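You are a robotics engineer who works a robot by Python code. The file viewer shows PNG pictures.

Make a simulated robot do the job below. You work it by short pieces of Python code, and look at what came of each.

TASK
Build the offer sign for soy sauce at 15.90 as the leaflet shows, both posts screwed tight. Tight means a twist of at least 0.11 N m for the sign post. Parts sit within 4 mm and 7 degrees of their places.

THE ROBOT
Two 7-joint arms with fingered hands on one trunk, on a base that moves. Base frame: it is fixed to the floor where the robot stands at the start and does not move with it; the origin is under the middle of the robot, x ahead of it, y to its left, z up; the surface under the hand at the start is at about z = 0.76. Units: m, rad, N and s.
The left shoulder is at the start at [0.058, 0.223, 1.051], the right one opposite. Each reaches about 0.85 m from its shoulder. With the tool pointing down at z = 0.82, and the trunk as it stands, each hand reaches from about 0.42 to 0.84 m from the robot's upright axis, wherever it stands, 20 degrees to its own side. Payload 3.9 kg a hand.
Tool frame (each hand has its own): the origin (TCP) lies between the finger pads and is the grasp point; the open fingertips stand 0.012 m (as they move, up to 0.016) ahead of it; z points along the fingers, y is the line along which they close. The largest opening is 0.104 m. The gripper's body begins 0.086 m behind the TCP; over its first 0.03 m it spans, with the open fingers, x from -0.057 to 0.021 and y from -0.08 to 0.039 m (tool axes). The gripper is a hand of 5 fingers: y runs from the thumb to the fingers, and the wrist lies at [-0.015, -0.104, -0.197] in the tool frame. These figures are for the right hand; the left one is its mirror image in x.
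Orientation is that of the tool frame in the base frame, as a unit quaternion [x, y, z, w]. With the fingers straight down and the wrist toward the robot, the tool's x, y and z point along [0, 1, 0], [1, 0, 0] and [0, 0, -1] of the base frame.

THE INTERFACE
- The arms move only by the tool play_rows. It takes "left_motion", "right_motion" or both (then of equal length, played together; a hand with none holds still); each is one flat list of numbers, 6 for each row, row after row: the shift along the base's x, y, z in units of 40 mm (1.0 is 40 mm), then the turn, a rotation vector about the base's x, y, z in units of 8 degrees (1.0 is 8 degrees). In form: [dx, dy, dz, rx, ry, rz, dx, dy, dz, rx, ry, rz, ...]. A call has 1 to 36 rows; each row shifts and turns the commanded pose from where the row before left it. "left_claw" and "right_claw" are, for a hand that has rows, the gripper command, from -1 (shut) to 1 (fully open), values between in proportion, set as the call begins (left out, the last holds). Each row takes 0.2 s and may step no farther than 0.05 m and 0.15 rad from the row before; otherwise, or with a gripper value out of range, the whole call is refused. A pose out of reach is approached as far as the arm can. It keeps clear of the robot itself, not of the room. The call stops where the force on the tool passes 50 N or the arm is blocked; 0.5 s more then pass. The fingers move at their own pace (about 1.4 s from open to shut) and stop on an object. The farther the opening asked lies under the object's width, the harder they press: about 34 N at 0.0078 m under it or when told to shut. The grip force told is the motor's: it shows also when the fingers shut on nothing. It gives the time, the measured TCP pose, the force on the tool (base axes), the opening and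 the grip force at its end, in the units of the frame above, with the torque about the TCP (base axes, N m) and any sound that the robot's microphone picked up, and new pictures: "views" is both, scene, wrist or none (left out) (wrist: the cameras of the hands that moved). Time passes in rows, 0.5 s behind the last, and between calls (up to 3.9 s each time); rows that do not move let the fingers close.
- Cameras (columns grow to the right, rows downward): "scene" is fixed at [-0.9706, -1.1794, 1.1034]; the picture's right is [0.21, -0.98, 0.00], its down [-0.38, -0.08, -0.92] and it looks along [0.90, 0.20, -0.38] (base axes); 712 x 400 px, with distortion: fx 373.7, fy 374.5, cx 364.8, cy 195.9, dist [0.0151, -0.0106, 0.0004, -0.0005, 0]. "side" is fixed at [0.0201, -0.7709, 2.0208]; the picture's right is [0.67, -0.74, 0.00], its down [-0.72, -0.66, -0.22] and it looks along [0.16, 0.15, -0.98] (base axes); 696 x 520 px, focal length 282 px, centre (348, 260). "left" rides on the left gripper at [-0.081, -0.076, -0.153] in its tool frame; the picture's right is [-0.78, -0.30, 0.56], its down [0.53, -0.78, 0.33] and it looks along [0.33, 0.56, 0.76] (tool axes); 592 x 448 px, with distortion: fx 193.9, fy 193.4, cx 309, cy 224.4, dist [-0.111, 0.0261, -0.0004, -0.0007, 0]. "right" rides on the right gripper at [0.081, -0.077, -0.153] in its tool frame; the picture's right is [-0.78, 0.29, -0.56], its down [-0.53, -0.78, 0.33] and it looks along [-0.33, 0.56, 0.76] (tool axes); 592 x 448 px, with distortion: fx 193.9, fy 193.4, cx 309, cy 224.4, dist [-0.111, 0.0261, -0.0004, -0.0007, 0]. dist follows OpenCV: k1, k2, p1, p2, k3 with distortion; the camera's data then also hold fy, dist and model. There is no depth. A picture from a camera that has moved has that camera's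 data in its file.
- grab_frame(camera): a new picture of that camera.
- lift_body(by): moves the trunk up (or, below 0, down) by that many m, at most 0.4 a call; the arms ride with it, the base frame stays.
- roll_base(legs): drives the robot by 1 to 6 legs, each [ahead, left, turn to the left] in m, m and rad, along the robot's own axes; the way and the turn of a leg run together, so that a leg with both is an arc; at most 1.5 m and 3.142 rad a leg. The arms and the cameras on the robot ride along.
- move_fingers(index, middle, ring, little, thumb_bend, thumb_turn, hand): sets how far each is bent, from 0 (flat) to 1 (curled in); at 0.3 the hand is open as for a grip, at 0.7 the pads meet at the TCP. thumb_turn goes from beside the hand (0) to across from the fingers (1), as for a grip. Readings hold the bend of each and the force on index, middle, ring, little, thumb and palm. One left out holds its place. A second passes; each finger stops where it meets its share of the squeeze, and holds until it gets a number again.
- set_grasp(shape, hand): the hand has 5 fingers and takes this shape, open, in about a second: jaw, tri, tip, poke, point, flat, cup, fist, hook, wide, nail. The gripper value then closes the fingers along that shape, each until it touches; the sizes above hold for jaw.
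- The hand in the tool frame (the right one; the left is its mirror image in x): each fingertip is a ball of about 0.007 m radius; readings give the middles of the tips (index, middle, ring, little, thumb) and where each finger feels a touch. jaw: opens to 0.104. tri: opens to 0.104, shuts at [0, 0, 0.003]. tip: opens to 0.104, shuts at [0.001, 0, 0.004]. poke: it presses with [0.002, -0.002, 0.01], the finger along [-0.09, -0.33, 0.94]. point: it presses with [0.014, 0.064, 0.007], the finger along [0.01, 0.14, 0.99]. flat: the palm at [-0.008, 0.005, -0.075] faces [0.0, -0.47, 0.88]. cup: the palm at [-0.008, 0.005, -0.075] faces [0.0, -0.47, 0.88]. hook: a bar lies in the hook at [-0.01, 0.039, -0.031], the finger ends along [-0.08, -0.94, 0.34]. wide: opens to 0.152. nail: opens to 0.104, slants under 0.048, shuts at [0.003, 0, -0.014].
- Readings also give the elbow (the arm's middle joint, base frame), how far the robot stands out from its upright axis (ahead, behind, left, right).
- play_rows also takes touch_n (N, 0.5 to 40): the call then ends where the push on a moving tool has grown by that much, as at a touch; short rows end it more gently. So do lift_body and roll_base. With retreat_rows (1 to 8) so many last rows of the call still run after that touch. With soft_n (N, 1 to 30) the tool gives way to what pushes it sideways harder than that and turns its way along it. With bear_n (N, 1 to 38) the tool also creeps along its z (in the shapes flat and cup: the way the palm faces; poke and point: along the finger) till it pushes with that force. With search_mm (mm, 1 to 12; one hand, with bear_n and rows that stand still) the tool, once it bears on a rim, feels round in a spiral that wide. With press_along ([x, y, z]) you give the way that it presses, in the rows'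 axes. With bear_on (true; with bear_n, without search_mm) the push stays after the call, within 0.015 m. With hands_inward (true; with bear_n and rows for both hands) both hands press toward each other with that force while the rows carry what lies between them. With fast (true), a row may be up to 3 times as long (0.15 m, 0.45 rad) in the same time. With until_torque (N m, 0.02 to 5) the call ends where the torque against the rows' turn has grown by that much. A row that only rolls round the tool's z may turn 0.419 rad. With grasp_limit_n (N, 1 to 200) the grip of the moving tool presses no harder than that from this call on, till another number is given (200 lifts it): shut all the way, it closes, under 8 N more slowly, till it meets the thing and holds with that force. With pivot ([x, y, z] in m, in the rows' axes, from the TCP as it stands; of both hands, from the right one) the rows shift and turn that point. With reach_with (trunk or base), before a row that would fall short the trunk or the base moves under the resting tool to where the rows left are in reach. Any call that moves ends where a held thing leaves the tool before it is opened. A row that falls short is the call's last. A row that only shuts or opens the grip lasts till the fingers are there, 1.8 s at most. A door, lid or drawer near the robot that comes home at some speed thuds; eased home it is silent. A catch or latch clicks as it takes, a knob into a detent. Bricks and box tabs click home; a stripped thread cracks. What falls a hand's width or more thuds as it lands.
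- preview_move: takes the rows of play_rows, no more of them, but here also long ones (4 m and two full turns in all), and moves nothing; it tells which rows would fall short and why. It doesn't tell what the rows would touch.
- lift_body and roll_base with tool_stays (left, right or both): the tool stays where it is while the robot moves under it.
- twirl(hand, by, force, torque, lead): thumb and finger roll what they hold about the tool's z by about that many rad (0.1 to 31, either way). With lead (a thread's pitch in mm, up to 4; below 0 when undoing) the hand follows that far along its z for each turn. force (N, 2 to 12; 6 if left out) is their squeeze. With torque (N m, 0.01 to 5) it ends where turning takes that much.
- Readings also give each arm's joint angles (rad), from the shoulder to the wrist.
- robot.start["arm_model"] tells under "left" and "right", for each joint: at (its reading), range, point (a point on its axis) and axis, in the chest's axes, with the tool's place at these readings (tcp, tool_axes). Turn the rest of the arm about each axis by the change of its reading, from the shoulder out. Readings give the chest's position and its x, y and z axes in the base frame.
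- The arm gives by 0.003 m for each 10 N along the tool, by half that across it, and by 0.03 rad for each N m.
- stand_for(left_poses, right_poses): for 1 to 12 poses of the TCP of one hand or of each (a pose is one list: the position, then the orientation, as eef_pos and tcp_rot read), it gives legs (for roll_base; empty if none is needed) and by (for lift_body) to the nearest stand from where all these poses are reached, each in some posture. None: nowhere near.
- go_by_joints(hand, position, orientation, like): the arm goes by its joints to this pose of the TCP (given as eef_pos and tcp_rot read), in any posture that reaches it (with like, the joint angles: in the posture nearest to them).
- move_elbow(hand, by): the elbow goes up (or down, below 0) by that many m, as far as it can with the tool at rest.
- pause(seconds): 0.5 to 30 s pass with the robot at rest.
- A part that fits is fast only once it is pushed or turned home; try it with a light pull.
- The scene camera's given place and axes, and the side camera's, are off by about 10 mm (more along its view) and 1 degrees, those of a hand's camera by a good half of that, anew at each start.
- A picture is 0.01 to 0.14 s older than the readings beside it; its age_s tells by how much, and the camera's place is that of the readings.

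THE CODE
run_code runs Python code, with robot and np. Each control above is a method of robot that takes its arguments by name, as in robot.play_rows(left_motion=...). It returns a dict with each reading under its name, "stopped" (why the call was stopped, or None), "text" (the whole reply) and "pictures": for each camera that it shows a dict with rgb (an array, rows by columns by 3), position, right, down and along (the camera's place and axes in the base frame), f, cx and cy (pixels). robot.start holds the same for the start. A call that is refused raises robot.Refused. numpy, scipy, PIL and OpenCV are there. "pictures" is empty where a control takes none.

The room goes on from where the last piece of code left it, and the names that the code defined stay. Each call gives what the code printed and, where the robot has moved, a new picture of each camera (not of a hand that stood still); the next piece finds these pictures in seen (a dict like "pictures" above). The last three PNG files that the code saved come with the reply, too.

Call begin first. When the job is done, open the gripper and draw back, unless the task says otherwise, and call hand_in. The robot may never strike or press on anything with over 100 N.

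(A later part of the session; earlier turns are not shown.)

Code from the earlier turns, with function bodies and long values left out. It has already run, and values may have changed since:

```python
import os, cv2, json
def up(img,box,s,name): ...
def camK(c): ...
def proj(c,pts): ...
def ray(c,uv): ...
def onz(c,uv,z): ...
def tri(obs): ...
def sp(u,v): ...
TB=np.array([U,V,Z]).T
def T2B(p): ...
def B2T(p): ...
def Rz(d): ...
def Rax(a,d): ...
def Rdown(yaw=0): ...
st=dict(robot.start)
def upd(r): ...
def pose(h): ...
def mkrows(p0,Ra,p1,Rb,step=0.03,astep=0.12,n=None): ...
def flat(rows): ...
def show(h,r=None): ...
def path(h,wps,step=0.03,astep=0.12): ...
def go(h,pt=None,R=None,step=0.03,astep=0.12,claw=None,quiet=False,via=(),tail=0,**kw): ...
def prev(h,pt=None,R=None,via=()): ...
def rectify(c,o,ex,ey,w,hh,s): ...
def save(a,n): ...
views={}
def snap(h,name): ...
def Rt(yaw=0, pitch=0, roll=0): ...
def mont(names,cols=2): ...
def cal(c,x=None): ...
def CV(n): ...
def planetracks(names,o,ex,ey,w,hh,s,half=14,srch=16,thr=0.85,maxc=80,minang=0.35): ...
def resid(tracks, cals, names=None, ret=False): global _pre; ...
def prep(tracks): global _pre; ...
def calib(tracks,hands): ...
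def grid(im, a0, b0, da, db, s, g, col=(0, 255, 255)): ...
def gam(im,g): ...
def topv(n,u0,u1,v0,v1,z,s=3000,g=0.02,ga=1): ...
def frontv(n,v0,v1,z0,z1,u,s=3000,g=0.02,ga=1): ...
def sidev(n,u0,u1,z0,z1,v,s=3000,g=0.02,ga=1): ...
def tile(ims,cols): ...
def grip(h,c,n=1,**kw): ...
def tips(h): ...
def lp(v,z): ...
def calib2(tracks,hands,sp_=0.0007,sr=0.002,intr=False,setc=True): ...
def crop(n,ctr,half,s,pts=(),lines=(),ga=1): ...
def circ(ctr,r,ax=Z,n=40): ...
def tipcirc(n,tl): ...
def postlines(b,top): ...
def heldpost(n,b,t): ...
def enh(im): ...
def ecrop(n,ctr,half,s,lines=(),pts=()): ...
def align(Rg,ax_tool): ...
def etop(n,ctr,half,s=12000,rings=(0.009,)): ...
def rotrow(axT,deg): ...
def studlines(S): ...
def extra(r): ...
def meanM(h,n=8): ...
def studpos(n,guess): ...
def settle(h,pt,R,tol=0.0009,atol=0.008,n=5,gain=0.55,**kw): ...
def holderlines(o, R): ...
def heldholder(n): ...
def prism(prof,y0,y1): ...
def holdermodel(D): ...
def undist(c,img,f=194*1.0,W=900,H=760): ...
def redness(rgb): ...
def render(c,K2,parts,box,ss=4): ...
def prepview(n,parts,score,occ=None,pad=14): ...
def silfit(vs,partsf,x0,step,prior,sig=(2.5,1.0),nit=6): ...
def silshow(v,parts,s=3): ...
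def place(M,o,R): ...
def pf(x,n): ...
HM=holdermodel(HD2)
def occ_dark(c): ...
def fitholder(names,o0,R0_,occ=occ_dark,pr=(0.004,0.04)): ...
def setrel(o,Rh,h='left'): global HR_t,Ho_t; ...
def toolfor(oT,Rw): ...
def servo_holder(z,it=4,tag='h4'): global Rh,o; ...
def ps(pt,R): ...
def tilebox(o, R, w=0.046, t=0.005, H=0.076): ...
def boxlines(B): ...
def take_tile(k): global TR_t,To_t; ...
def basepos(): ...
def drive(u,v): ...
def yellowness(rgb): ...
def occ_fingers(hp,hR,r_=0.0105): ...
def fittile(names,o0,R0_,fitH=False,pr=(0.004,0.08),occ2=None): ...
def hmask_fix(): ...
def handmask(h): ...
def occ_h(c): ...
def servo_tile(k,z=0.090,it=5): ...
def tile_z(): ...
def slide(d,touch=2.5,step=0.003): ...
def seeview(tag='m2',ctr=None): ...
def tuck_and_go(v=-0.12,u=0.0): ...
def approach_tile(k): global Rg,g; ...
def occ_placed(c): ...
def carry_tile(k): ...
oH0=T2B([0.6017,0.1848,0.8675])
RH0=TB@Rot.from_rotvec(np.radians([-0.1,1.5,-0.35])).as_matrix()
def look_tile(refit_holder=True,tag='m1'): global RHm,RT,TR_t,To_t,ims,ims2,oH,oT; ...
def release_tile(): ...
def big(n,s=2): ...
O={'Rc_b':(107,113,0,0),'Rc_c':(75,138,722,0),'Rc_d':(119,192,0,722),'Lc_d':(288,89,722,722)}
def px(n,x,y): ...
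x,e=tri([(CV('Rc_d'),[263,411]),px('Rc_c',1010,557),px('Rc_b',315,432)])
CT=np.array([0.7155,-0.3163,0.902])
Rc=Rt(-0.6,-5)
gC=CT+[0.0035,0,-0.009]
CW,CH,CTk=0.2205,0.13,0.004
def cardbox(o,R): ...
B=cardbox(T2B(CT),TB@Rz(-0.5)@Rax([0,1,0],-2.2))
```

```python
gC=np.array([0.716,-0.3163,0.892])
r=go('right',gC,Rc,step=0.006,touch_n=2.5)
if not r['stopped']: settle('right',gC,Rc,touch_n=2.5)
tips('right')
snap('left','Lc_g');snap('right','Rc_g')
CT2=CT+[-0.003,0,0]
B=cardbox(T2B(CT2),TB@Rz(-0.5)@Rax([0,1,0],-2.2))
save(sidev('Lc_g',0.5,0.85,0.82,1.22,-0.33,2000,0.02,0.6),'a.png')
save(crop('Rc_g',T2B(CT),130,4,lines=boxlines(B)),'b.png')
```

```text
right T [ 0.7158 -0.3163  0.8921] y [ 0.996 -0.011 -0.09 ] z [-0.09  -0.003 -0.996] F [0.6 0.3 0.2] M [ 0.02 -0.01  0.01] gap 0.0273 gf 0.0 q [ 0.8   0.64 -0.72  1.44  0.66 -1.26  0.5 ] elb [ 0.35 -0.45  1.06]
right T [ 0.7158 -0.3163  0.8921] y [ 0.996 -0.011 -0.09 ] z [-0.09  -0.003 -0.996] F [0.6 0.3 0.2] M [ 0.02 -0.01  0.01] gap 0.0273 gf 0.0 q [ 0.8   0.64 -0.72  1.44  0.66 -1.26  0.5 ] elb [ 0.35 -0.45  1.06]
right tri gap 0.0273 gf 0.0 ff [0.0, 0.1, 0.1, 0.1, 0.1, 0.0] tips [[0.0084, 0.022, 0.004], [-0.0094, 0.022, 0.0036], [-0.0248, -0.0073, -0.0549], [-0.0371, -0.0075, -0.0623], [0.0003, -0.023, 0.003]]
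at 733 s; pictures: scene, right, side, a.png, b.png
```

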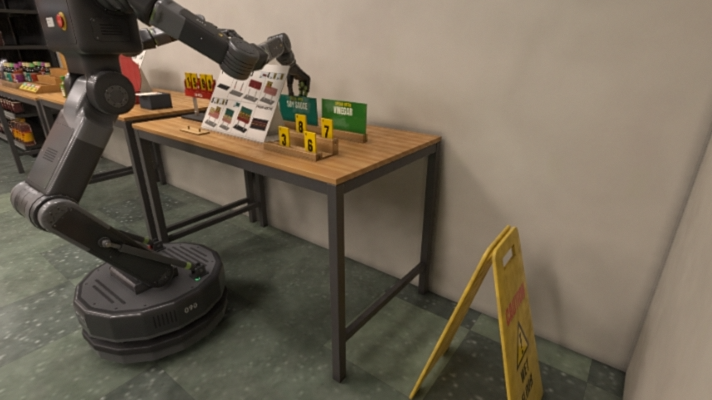

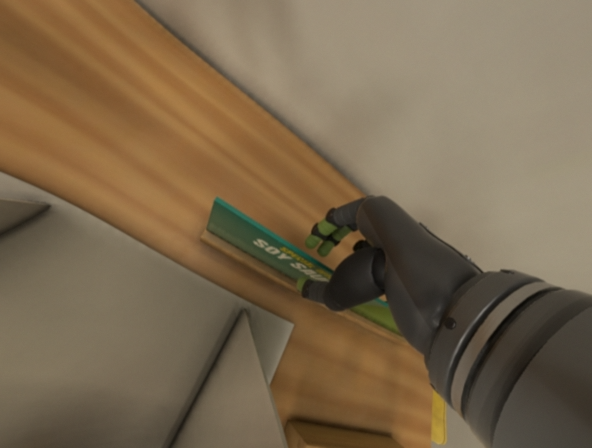

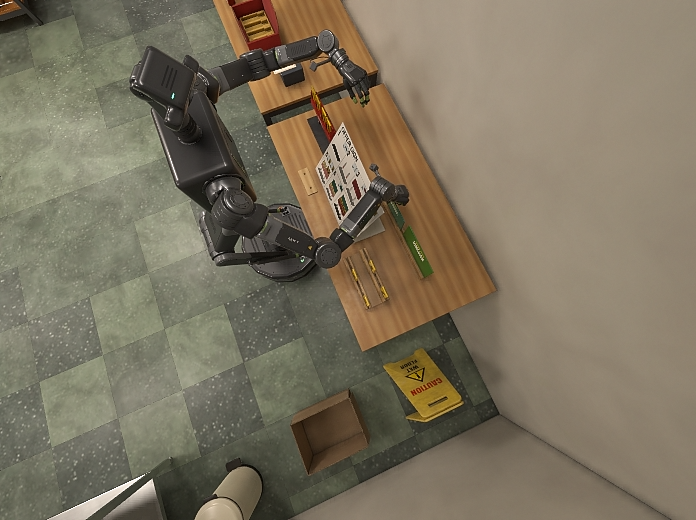

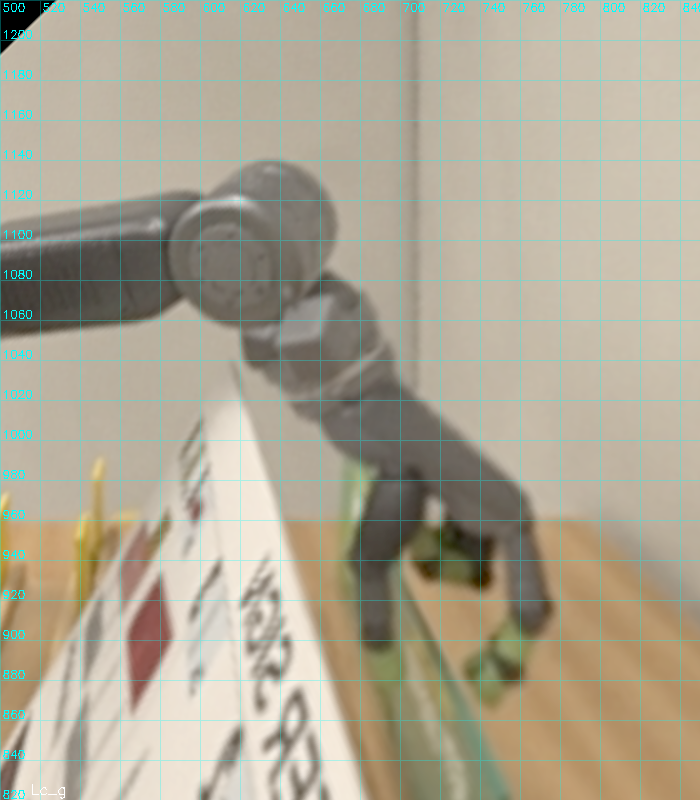

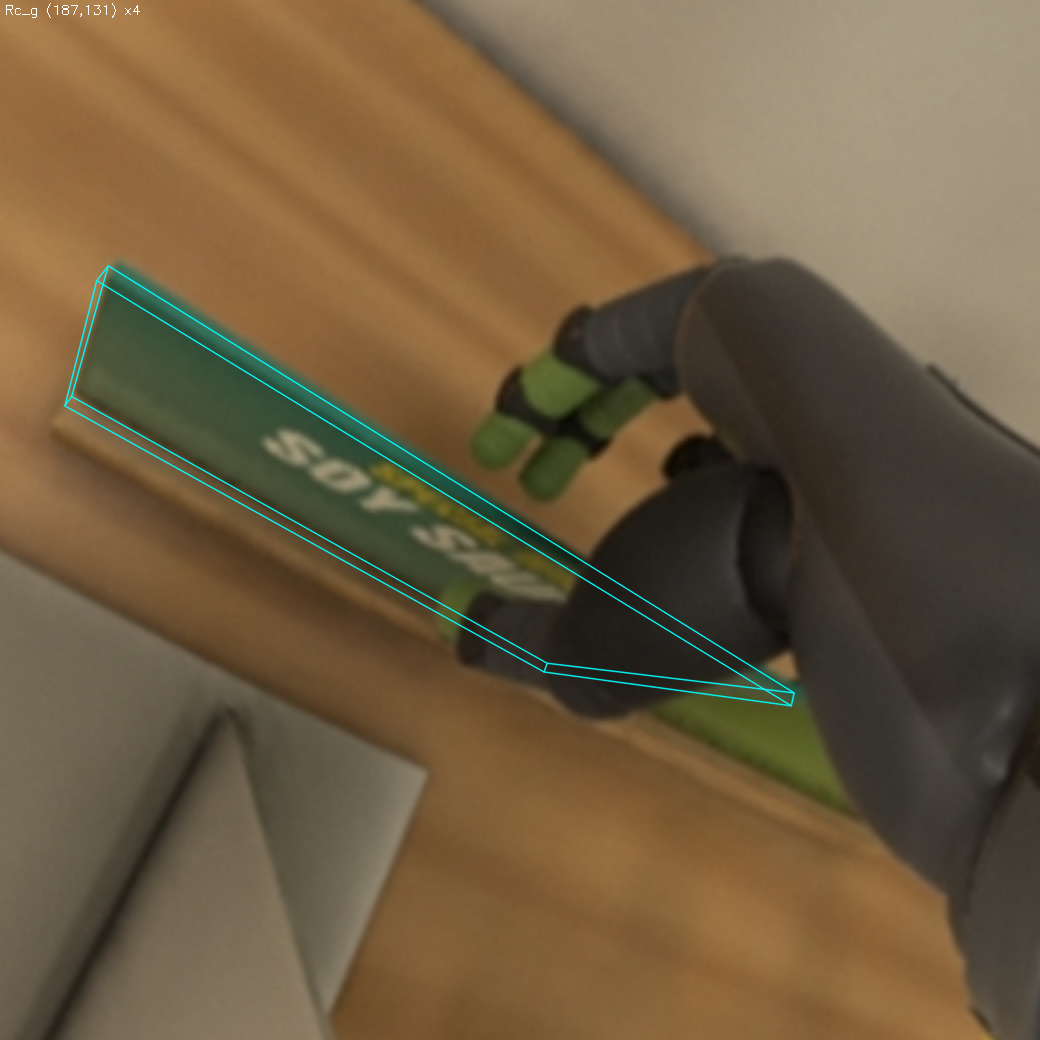

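```python
go('right',gC+[0.003,0,0],Rc,quiet=True)
r=grip('right',-1,8,grasp_limit_n=18);tips('right');print(st['right_touch'],B2T(st['right_mean force']));show('right')
snap('right','Rc_h')
for i in range(5):
    r=upd(robot.play_rows(right_motion=[0,0,0.07,0,0,0]*2+[0.]*18))
    print(B2T(st['right_eef_pos']),'mean',B2T(st['right_mean force']).round(2),st['right_finger forces'],r['stopped'])
    if abs(st['right_mean force'][2])>4 or r['stopped']: break
snap('right','Rc_i');snap('left','Lc_i')
save(tile([crop(n,T2B(CT),110,3) for n in ['Rc_h','Rc_i']],2),'b.png')
save(sidev('Lc_i',0.6,0.85,0.68,1.05,-0.206,2400,0.02,0.6),'a.png')
```

```text
right tri gap 0.0 gf 18.2 ff [10.3, 7.6, 0.1, 0.0, 17.5, 0.0] tips [[0.0079, 0.007, 0.0038], [-0.0092, 0.0075, 0.0044], [-0.0244, -0.0049, -0.0655], [-0.0372, -0.0063, -0.0707], [0.0001, -0.0063, 0.0019]]
[[0.0077, 0.0036, 0.006], [-0.0093, 0.0029, 0.0045], None, None, [0.0002, -0.0016, 0.0032]] [0.2554 0.1148 0.14  ]
right T [ 0.7184 -0.3163  0.8917] y [ 0.996 -0.013 -0.089] z [-0.089  0.006 -0.996] F [0.3 0.3 0.1] M [ 0.04 -0.06  0.01] gap 0.0 gf 18.2 q [ 0.8   0.64 -0.72  1.42  0.67 -1.25  0.49] elb [ 0.35 -0.45  1.06]
[ 0.7186 -0.3148  0.8973] mean [ 0.12 -0.18 -1.  ] [9.9, 7.9, 0.0, 0.1, 17.6, 0.0] None
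[ 0.718  -0.3153  0.9031] mean [ 0.33  0.4  -0.36] [10.0, 7.9, 0.1, 0.1, 17.5, 0.0] None
[ 0.719  -0.3169  0.9071] mean [ 0.3   0.01 -0.65] [10.0, 7.9, 0.0, 0.0, 17.5, 0.0] None
[ 0.7187 -0.3151  0.9135] mean [-0.11 -0.14 -1.  ] [9.5, 8.8, 0.0, 0.1, 18.1, 0.0] None
[ 0.7178 -0.3154  0.9199] mean [ 0.07  0.09 -0.73] [9.0, 8.8, 0.0, 0.0, 17.6, 0.1] None
at 742 s; pictures: scene, right, side, b.png, a.png
```

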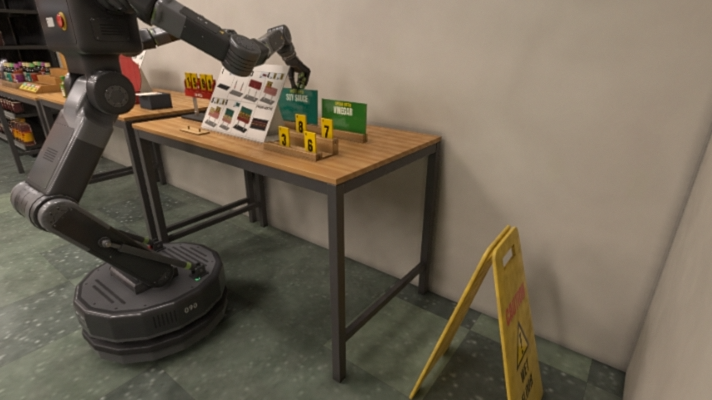

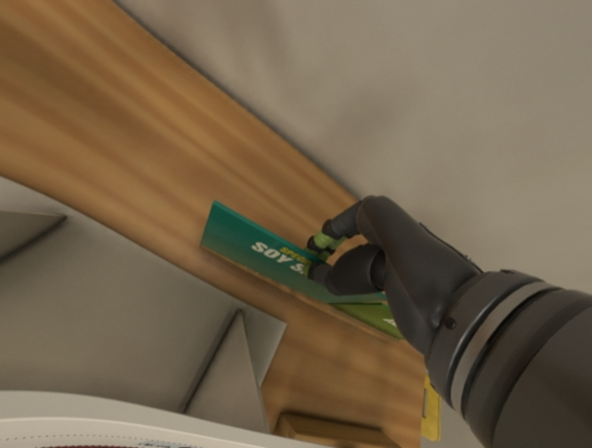

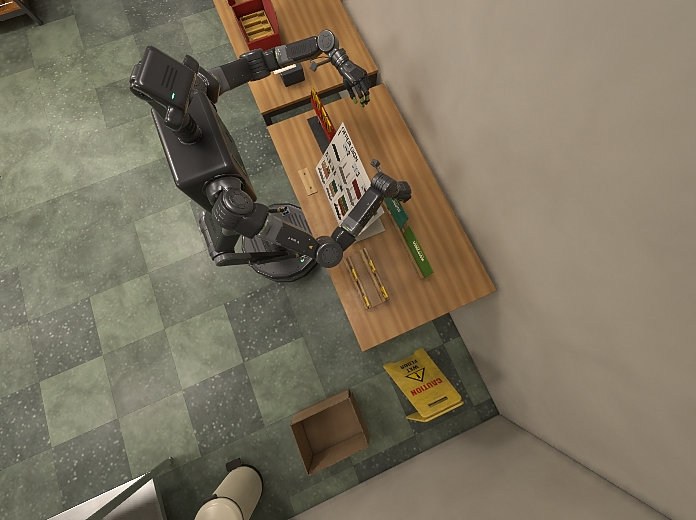

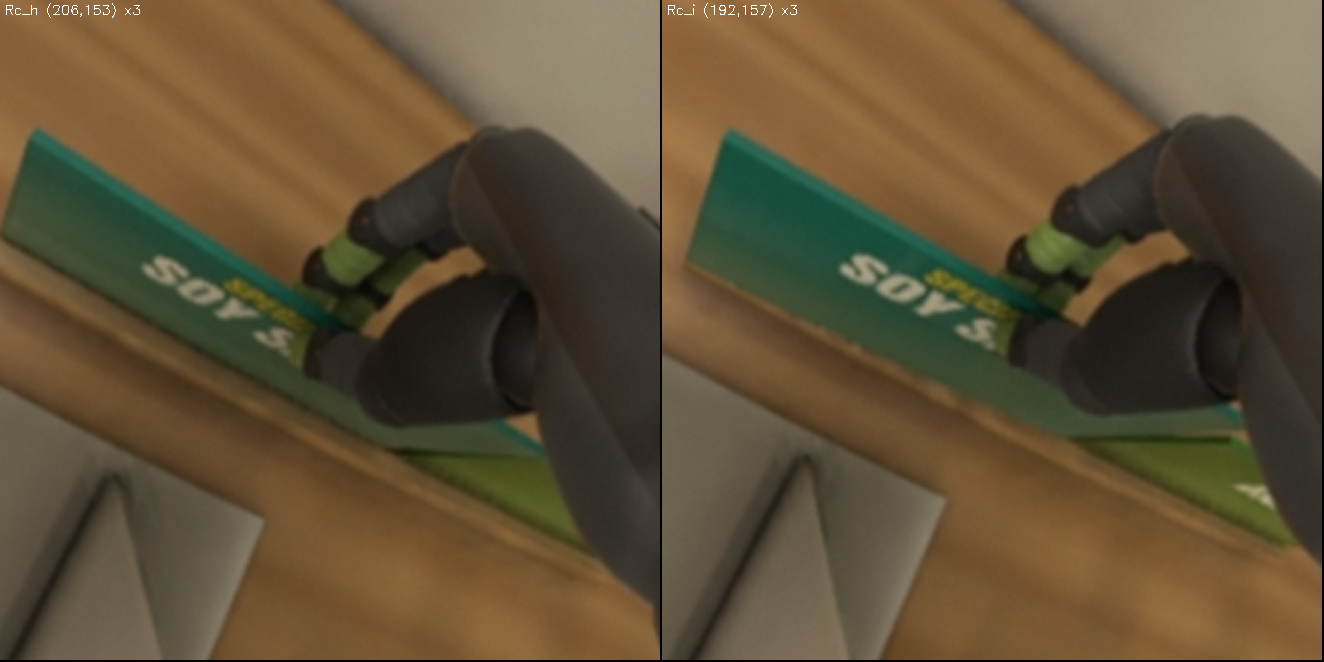

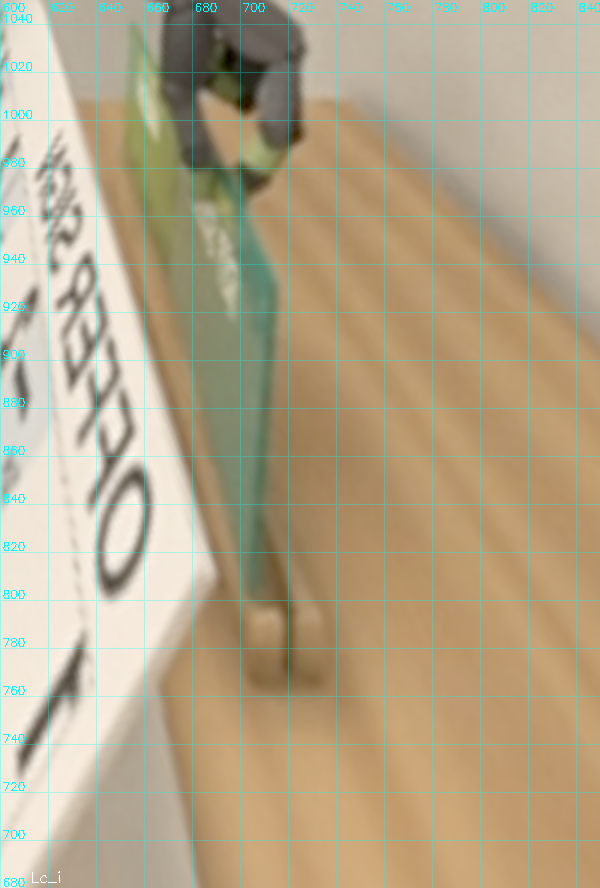

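```python
pg,Rg_=pose('right')
prev('right',[0.70,-0.316,1.20],Rt(-0.6,5),via=[([0.72,-0.316,1.05],Rt(-0.6,-2)),([0.72,-0.316,1.17],Rt(-0.6,3))])
r=go('right',[0.72,-0.316,1.05],Rt(-0.6,-2),step=0.015,astep=0.03)
tips('right');snap('right','Rc_j');snap('left','Lc_j')
r=go('right',[0.70,-0.316,1.20],Rt(-0.6,5),via=[([0.72,-0.316,1.17],Rt(-0.6,3))],step=0.015,astep=0.03)
tips('right');snap('right','Rc_k');snap('left','Lc_k')
```

```text
every row is in reach
right fingertips at the last pose, as now bent (base frame): [[0.52, -0.571, 1.196], [0.513, -0.586, 1.196], [0.49, -0.595, 1.264], [0.484, -0.605, 1.27], [0.504, -0.575, 1.196]]
right T [ 0.721  -0.3158  1.049 ] y [ 0.999 -0.005 -0.038] z [-0.038  0.001 -0.999] F [ 0.8  0.  -0.6] M [0.02 0.01 0.  ] gap 0.0 gf 18.0 q [ 1.05  0.68 -0.66  1.56  0.78 -1.54  0.49] elb [ 0.38 -0.46  1.12]
right tri gap 0.0 gf 18.0 ff [9.2, 8.6, 0.0, 0.0, 17.6, 0.0] tips [[0.0097, 0.0062, 0.0041], [-0.0093, 0.0079, 0.0039], [-0.0244, -0.0038, -0.065], [-0.0368, -0.0056, -0.0709], [-0.0003, -0.0062, 0.0032]]
right T [ 0.7007 -0.3167  1.2026] y [ 0.996 -0.013  0.09 ] z [ 0.09  -0.002 -0.996] F [-0.3  1.  -1. ] M [0.01 0.02 0.  ] gap 0.0 gf 17.4 q [ 1.29  0.68 -0.58  1.64  0.83 -1.76  0.51] elb [ 0.41 -0.46  1.18]
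right tri gap 0.0 gf 17.4 ff [9.0, 8.4, 0.1, 0.1, 17.5, 0.0] tips [[0.0097, 0.0062, 0.0041], [-0.0093, 0.0079, 0.0039], [-0.0244, -0.0038, -0.065], [-0.0368, -0.0056, -0.0709], [-0.0003, -0.0062, 0.0032]]
at 747 s; pictures: scene, right, side
```

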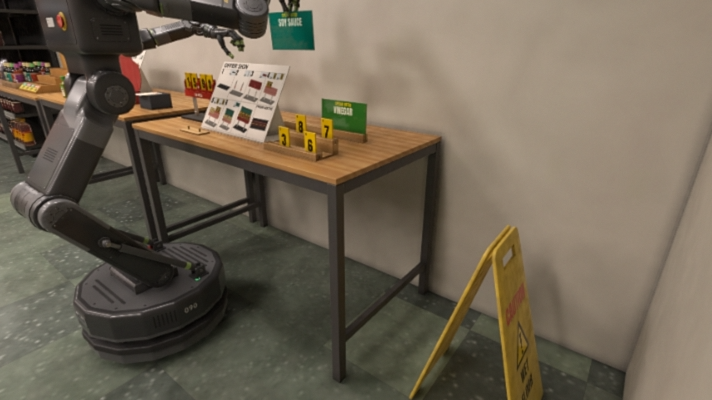

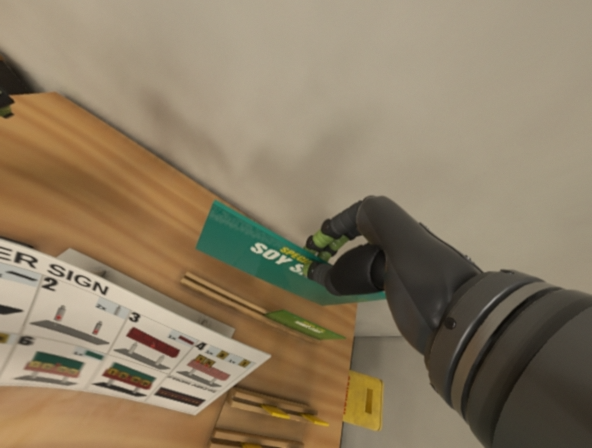

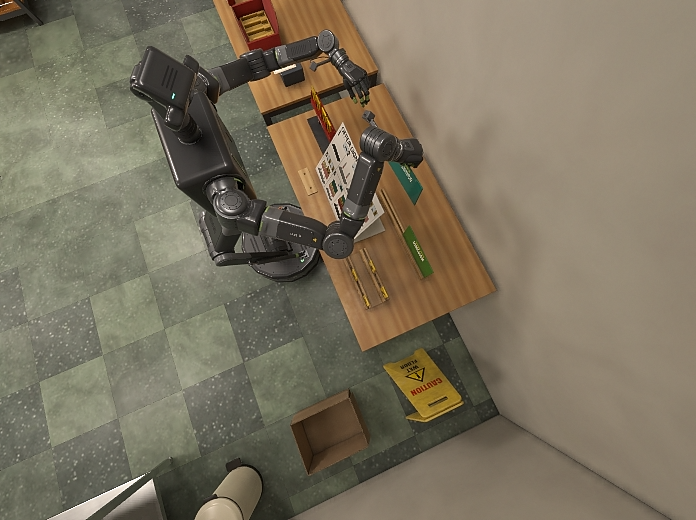

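```python
go('left',[0.62,0.28,1.12],Rt(-62,15))
drive(0.11,0.07);show('right');show('left');tips('right')
prev('right',[0.61,0.185,1.02],Rt(0,0),via=[([0.61,0.0,1.19],Rt(0,3)),([0.61,0.185,1.19],Rt(0,3))])
prev('left',[0.70,0.37,0.97],Rt(-85,18),via=[([0.68,0.39,1.08],Rt(-80,15))])
```

```text
left T [0.6223 0.2796 1.1222] y [ 0.45  -0.852  0.268] z [ 0.128 -0.235 -0.963] F [-0.2  0.   0.1] M [ 0.02  0.01 -0.03] gap 0.0414 gf 0.1 q [ 1.03  1.14 -0.65  1.56  1.97 -1.3  -0.78] elb [0.28 0.48 1.17]
base (array([0.1126, 0.0719]), -0.42) None
right T [ 0.6728 -0.2006  1.2027] y [ 0.996 -0.007  0.09 ] z [ 0.09  -0.004 -0.996] F [-0.4  0.2 -0.3] M [-0.05  0.02  0.01] gap 0.0 gf 17.4 q [ 1.29  0.68 -0.58  1.64  0.83 -1.76  0.51] elb [ 0.38 -0.35  1.18]
left T [0.5921 0.3969 1.1224] y [ 0.452 -0.851  0.266] z [ 0.128 -0.233 -0.964] F [ 0.1  0.  -0.5] M [-0.04 -0.01  0.  ] gap 0.0414 gf 0.0 q [ 1.03  1.15 -0.65  1.56  1.97 -1.31 -0.78] elb [0.25 0.59 1.17]
right tri gap 0.0 gf 17.4 ff [9.2, 8.4, 0.0, 0.0, 17.5, 0.0] tips [[0.0083, 0.0071, 0.0037], [-0.0092, 0.0067, 0.0042], [-0.0244, -0.0038, -0.065], [-0.0368, -0.0056, -0.0709], [-0.0003, -0.0062, 0.0032]]
every row is in reach
right fingertips at the last pose, as now bent (base frame): [[0.643, -0.079, 1.014], [0.636, -0.095, 1.014], [0.619, -0.105, 1.083], [0.613, -0.115, 1.089], [0.627, -0.081, 1.015]]
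every row is in reach
left fingertips at the last pose, as now bent (base frame): [[0.771, 0.025, 0.975], [0.788, 0.019, 0.975], [0.82, 0.062, 1.021], [0.832, 0.061, 1.027], [0.798, 0.073, 0.959]]
at 751 s; pictures: scene, right, left, side
```

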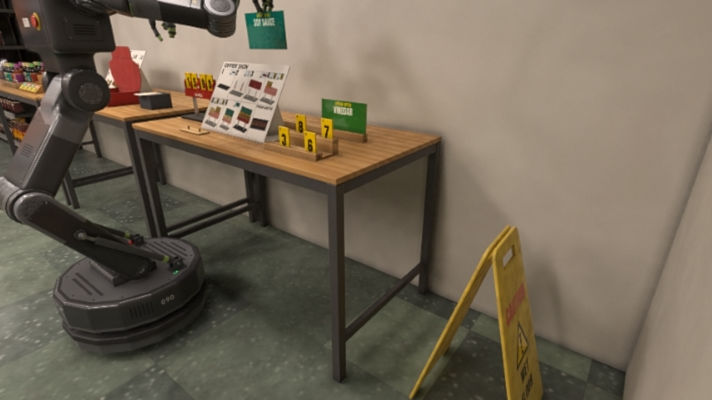

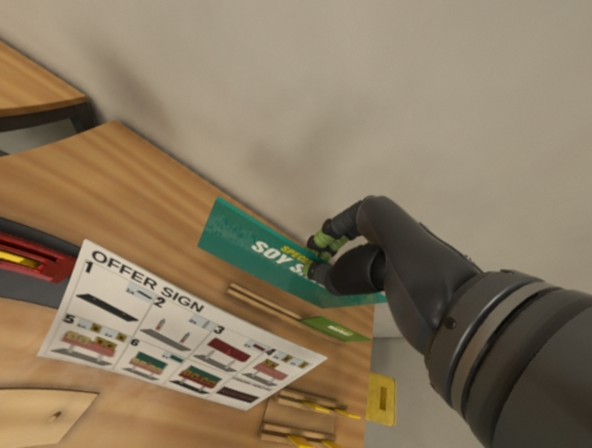

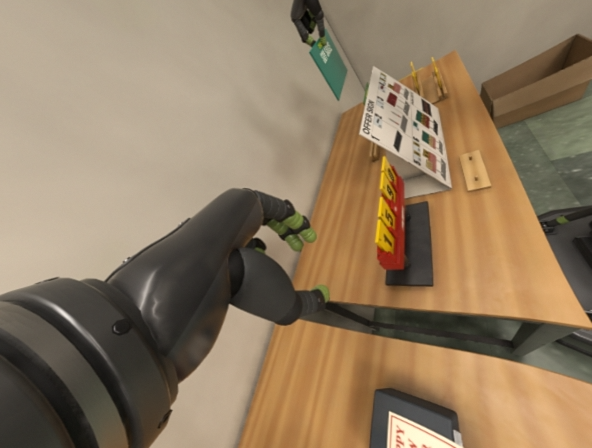

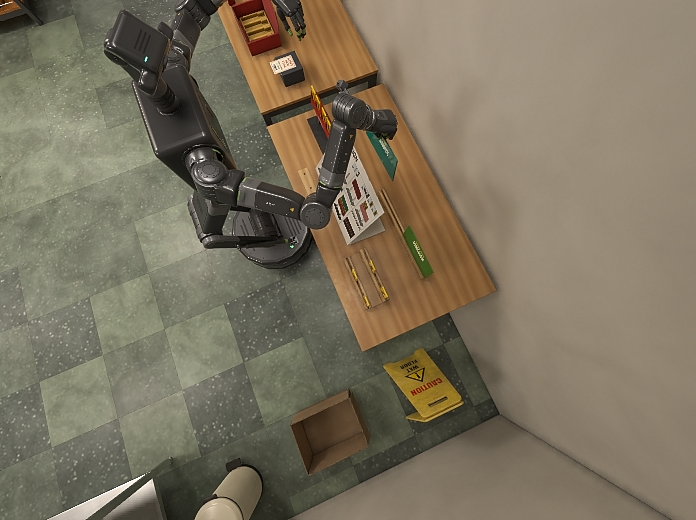

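```python
go('left',[0.69,0.33,1.08],Rt(-80,12));snap('left','Ls0')
go('left',[0.70,0.37,0.98],Rt(-85,18));snap('left','Ls1')
for n in['Ls0','Ls1']: print(B2T(CV(n)['position']))
oH1,RH1,ims=fitholder(['Ls0','Ls1'],oH0,RH0,occ=lambda c:cv2.dilate((yellowness(c['rgb'])>0.5).astype(np.uint8)*255,np.ones((5,5),np.uint8)),pr=(0.002,0.005))
save(tile(ims,2),'b.png')
save(tile([crop(n,oH0+[0,0,0.05],100,4,ga=0.6) for n in['Ls0','Ls1']],2),'a.png')
print(HM)
```

```text
left T [0.6889 0.3287 1.0815] y [ 0.17  -0.964  0.204] z [ 0.037 -0.201 -0.979] F [-0.2  0.5 -0.2] M [-0.02 -0.01  0.03] gap 0.0414 gf 0.0 q [ 1.29  0.65 -0.79  0.93  1.82 -1.58 -1.16] elb [0.38 0.48 1.17]
left T [0.7022 0.3673 0.9813] y [ 0.082 -0.948  0.306] z [ 0.028 -0.305 -0.952] F [-0.1  0.3  0.2] M [ 0.03 -0.05 -0.04] gap 0.0414 gf 0.1 q [ 1.39  0.4  -0.9   0.06  1.89 -1.71 -1.85] elb [0.43 0.41 1.19]
[0.5923 0.4145 1.2155]
[0.6113 0.4746 1.1027]
holder [0.601  0.1871 0.8675] rot(u,v,z) deg [ 0.    1.37 -0.65] holes [0.6018 0.2571 0.8675] [0.6002 0.1171 0.8675]
[array([[-0.0193, -0.1167,  0.    ],
       [ 0.0193, -0.1167,  0.    ],
       [ 0.0193, -0.1167,  0.0295],
       [-0.0193, -0.1167,  0.0295],
       [-0.0193,  0.1167,  0.    ],
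       [ 0.0193,  0.1167,  0.    ],
       [ 0.0193,  0.1167,  0.0295],
       [-0.0193,  0.1167,  0.0295]]), array([[-0.0047, -0.1167,  0.02  ],
       [ 0.0031, -0.1167,  0.02  ],
       [ 0.0031, -0.1167,  0.0789],
       [ 0.0004, -0.1167,  0.0839],
       [-0.002 , -0.1167,  0.0839],
       [-0.0047, -0.1167,  0.0789],
       [-0.0047,  0.1167,  0.02  ],
       [ 0.0031,  0.1167,  0.02  ],
       [ 0.0031,  0.1167,  0.0789],
       [ 0.0004,  0.1167,  0.0839],
       [-0.002 ,  0.1167,  0.0839],
       [-0.0047,  0.1167,  0.0789]]), array([[ 0.0098, -0.1167,  0.02  ],
       [ 0.0138, -0.1167,  0.02  ],
       [ 0.0138, -0.1167,  0.0525],
       [ 0.0128, -0.1167,  0.0555],
       [ 0.0108, -0.1167,  0.0555],
       [ 0.0098,  0.1167,  0.02  ],
       [ 0.0138,  0.1167,  0.02  ],
       [ 0.0138,  0.1167,  0.0525],
       [ 0.0128,  0.1167,  0.0555],
       [ 0.0108,  0.1167,  0.0555]]), array([[-0.0158, -0.1167,  0.02  ],
       [ 0.    , -0.1167,  0.02  ],
       [ 0.    , -0.1167,  0.035 ],
       [-0.0158, -0.1167,  0.035 ],
       [-0.0158,  0.1167,  0.02  ],
       [ 0.    ,  0.1167,  0.02  ],
       [ 0.    ,  0.1167,  0.035 ],
       [-0.0158,  0.1167,  0.035 ]]), array([[-0.0158, -0.1167,  0.02  ],
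       [ 0.    , -0.1167,  0.02  ],
       [ 0.    , -0.1167,  0.0732],
       [-0.009 , -0.1167,  0.0732],
       [-0.0158, -0.1167,  0.0618],
       [-0.0158, -0.1117,  0.02  ],
       [ 0.    , -0.1117,  0.02  ],
       [ 0.    , -0.1117,  0.0732],
       [-0.009 , -0.1117,  0.0732],
       [-0.0158, -0.1117,  0.0618]]), array([[-0.0158, -0.064 ,  0.02  ],
       [ 0.    , -0.064 ,  0.02  ],
       [ 0.    , -0.064 ,  0.0732],
       [-0.009 , -0.064 ,  0.0732],
       [-0.0158, -0.064 ,  0.0618],
       [-0.0158, -0.058 ,  0.02  ],
       [ 0.    , -0.058 ,  0.02  ],
       [ 0.    , -0.058 ,  0.0732],
       [-0.009 , -0.058 ,  0.0732],
       [-0.0158, -0.058 ,  0.0618]]), array([[-0.0158, -0.011 ,  0.02  ],
       [ 0.    , -0.011 ,  0.02  ],
       [ 0.    , -0.011 ,  0.0732],
       [-0.009 , -0.011 ,  0.0732],
       [-0.0158, -0.011 ,  0.0618],
       [-0.0158,  0.011 ,  0.02  ],
       [ 0.    ,  0.011 ,  0.02  ],
       [ 0.    ,  0.011 ,  0.0732],
       [-0.009 ,  0.011 ,  0.0732],
       [-0.0158,  0.011 ,  0.0618]]), array([[-0.0158,  0.058 ,  0.02  ],
       [ 0.    ,  0.058 ,  0.02  ],
       [ 0.    ,  0.058 ,  0.0732],
       [-0.009 ,  0.058 ,  0.0732],
       [-0.0158,  0.058 ,  0.0618],
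       [-0.0158,  0.064 ,  0.02  ],
       [ 0.    ,  0.064 ,  0.02  ],
       [ 0.    ,  0.064 ,  0.0732],
       [-0.009 ,  0.064 ,  0.0732],
       [-0.0158,  0.064 ,  0.0618]]), array([[-0.0158,  0.1117,  0.02  ],
       [ 0.    ,  0.1117,  0.02  ],
       [ 0.    ,  0.1117,  0.0732],
       [-0.009 ,  0.1117,  0.0732],
       [-0.0158,  0.1117,  0.0618],
       [-0.0158,  0.1167,  0.02  ],
       [ 0.    ,  0.1167,  0.02  ],
       [ 0.    ,  0.1167,  0.0732],
       [-0.009 ,  0.1167,  0.0732],
       [-0.0158,  0.1167,  0.0618]]), array([[ 0.    , -0.1167,  0.02  ],
       [ 0.011 , -0.1167,  0.02  ],
       [ 0.011 , -0.1167,  0.0585],
       [ 0.    , -0.1167,  0.0585],
       [ 0.    , -0.1137,  0.02  ],
       [ 0.011 , -0.1137,  0.02  ],
       [ 0.011 , -0.1137,  0.0585],
       [ 0.    , -0.1137,  0.0585]]), array([[0.    , 0.1137, 0.02  ],
       [0.011 , 0.1137, 0.02  ],
       [0.011 , 0.1137, 0.0585],
       [0.    , 0.1137, 0.0585],
       [0.    , 0.1167, 0.02  ],
       [0.011 , 0.1167, 0.02  ],
       [0.011 , 0.1167, 0.0585],
       [0.    , 0.1167, 0.0585]])]
at 755 s; pictures: scene, right, left, side, b.png, a.png
```

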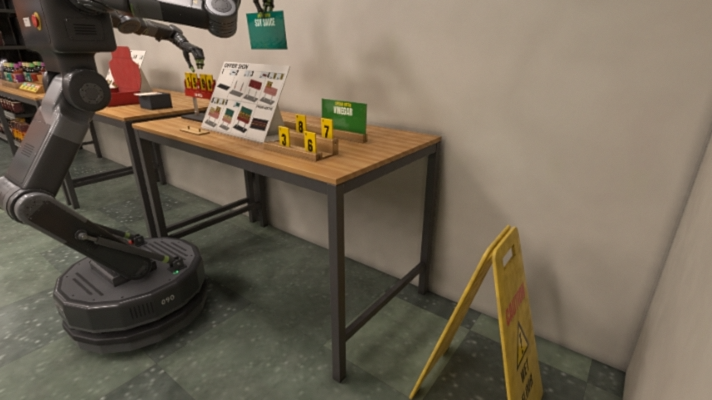

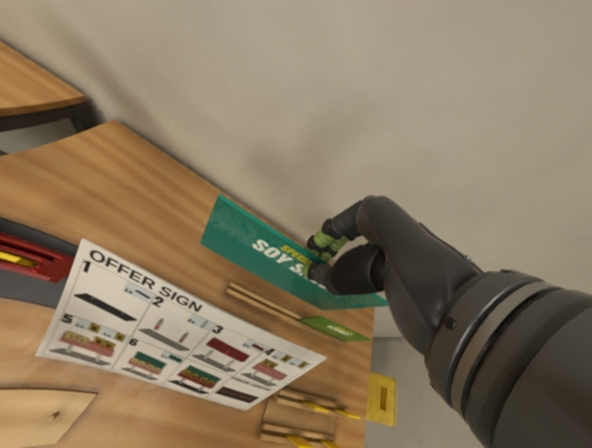

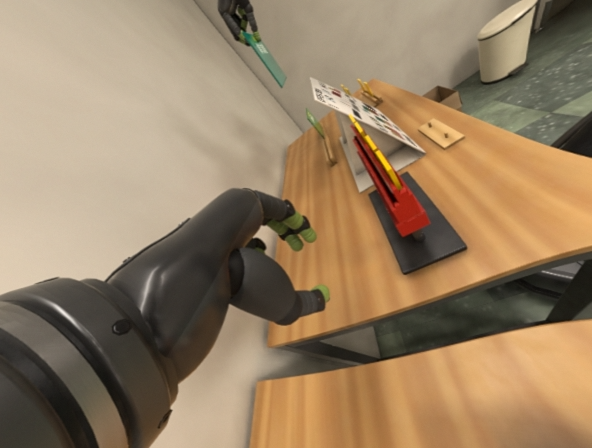

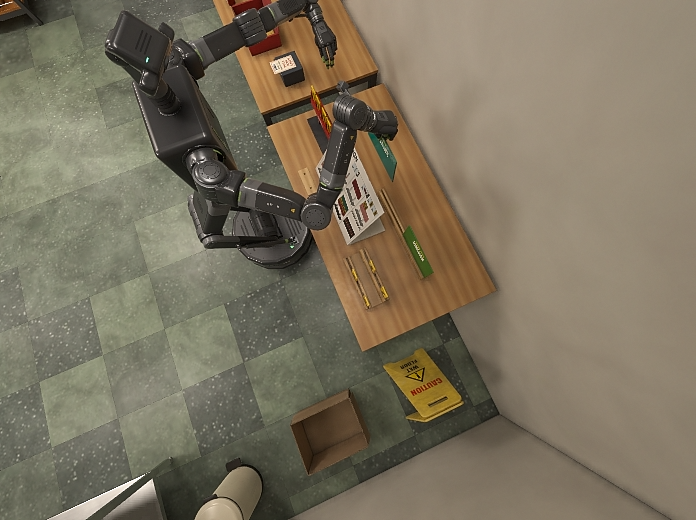

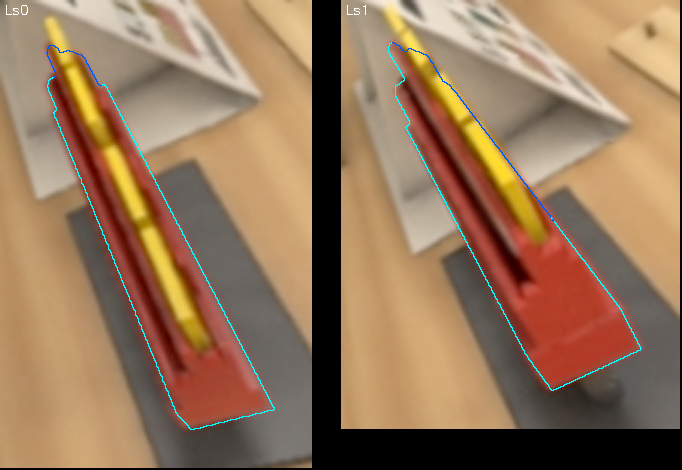

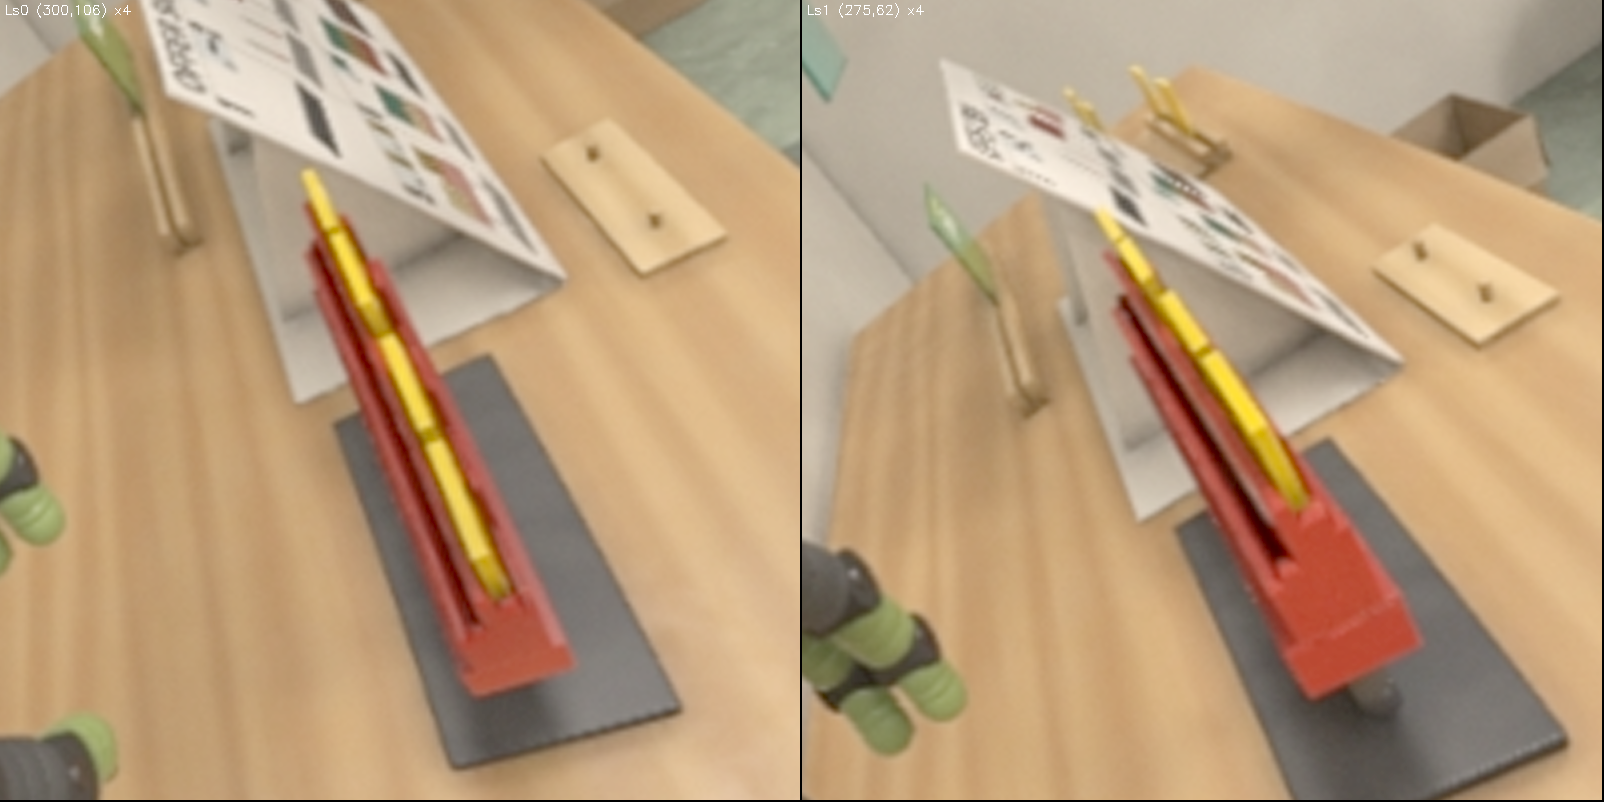

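```python
r=go('right',[0.615,0.185,1.135],Rt(-0.5,0),via=[([0.63,0.0,1.20],Rt(0,3)),([0.615,0.185,1.19],Rt(0,2))],step=0.02);tips('right')
snap('left','Ls2');snap('right','Rs2')
pg,Rg_=pose('right')
Co_t=np.array([0,0,-0.010]);CR_t=Rt(0,0).T@TB
B=cardbox(pg+Rg_@Co_t,Rg_@CR_t)
save(tile([crop(n,pg-[0,0,0.09],130,3,lines=boxlines(B),ga=0.7) for n in['Ls2','Rs2']],2),'a.png')
def tealness(rgb):
    lab=cv2.cvtColor(rgb.astype(np.float32)/255,cv2.COLOR_RGB2LAB);return lab[...,1]
save(tile([np.repeat(np.clip(128-4*tealness(views[n]['rgb']),0,255).astype(np.uint8)[...,None],3,2) for n in['Ls2','Rs2']],2),'b.png')
```

```text
right T [0.614  0.1857 1.1345] y [ 1.    -0.002  0.001] z [ 0.001 -0.003 -1.   ] F [-0.3 -1.2 -1. ] M [0.03 0.01 0.01] gap 0.0 gf 18.2 q [ 1.74 -0.02 -1.46  1.4   1.07 -1.59  1.38] elb [ 0.44 -0.12  1.3 ]
right tri gap 0.0 gf 18.2 ff [8.0, 8.7, 0.0, 0.0, 16.7, 0.0] tips [[0.009, 0.0066, 0.0043], [-0.0088, 0.0074, 0.0043], [-0.0244, -0.0038, -0.065], [-0.0368, -0.0056, -0.0709], [-0.0008, -0.0056, 0.004]]
at 761 s; pictures: scene, right, side, a.png, b.png
```

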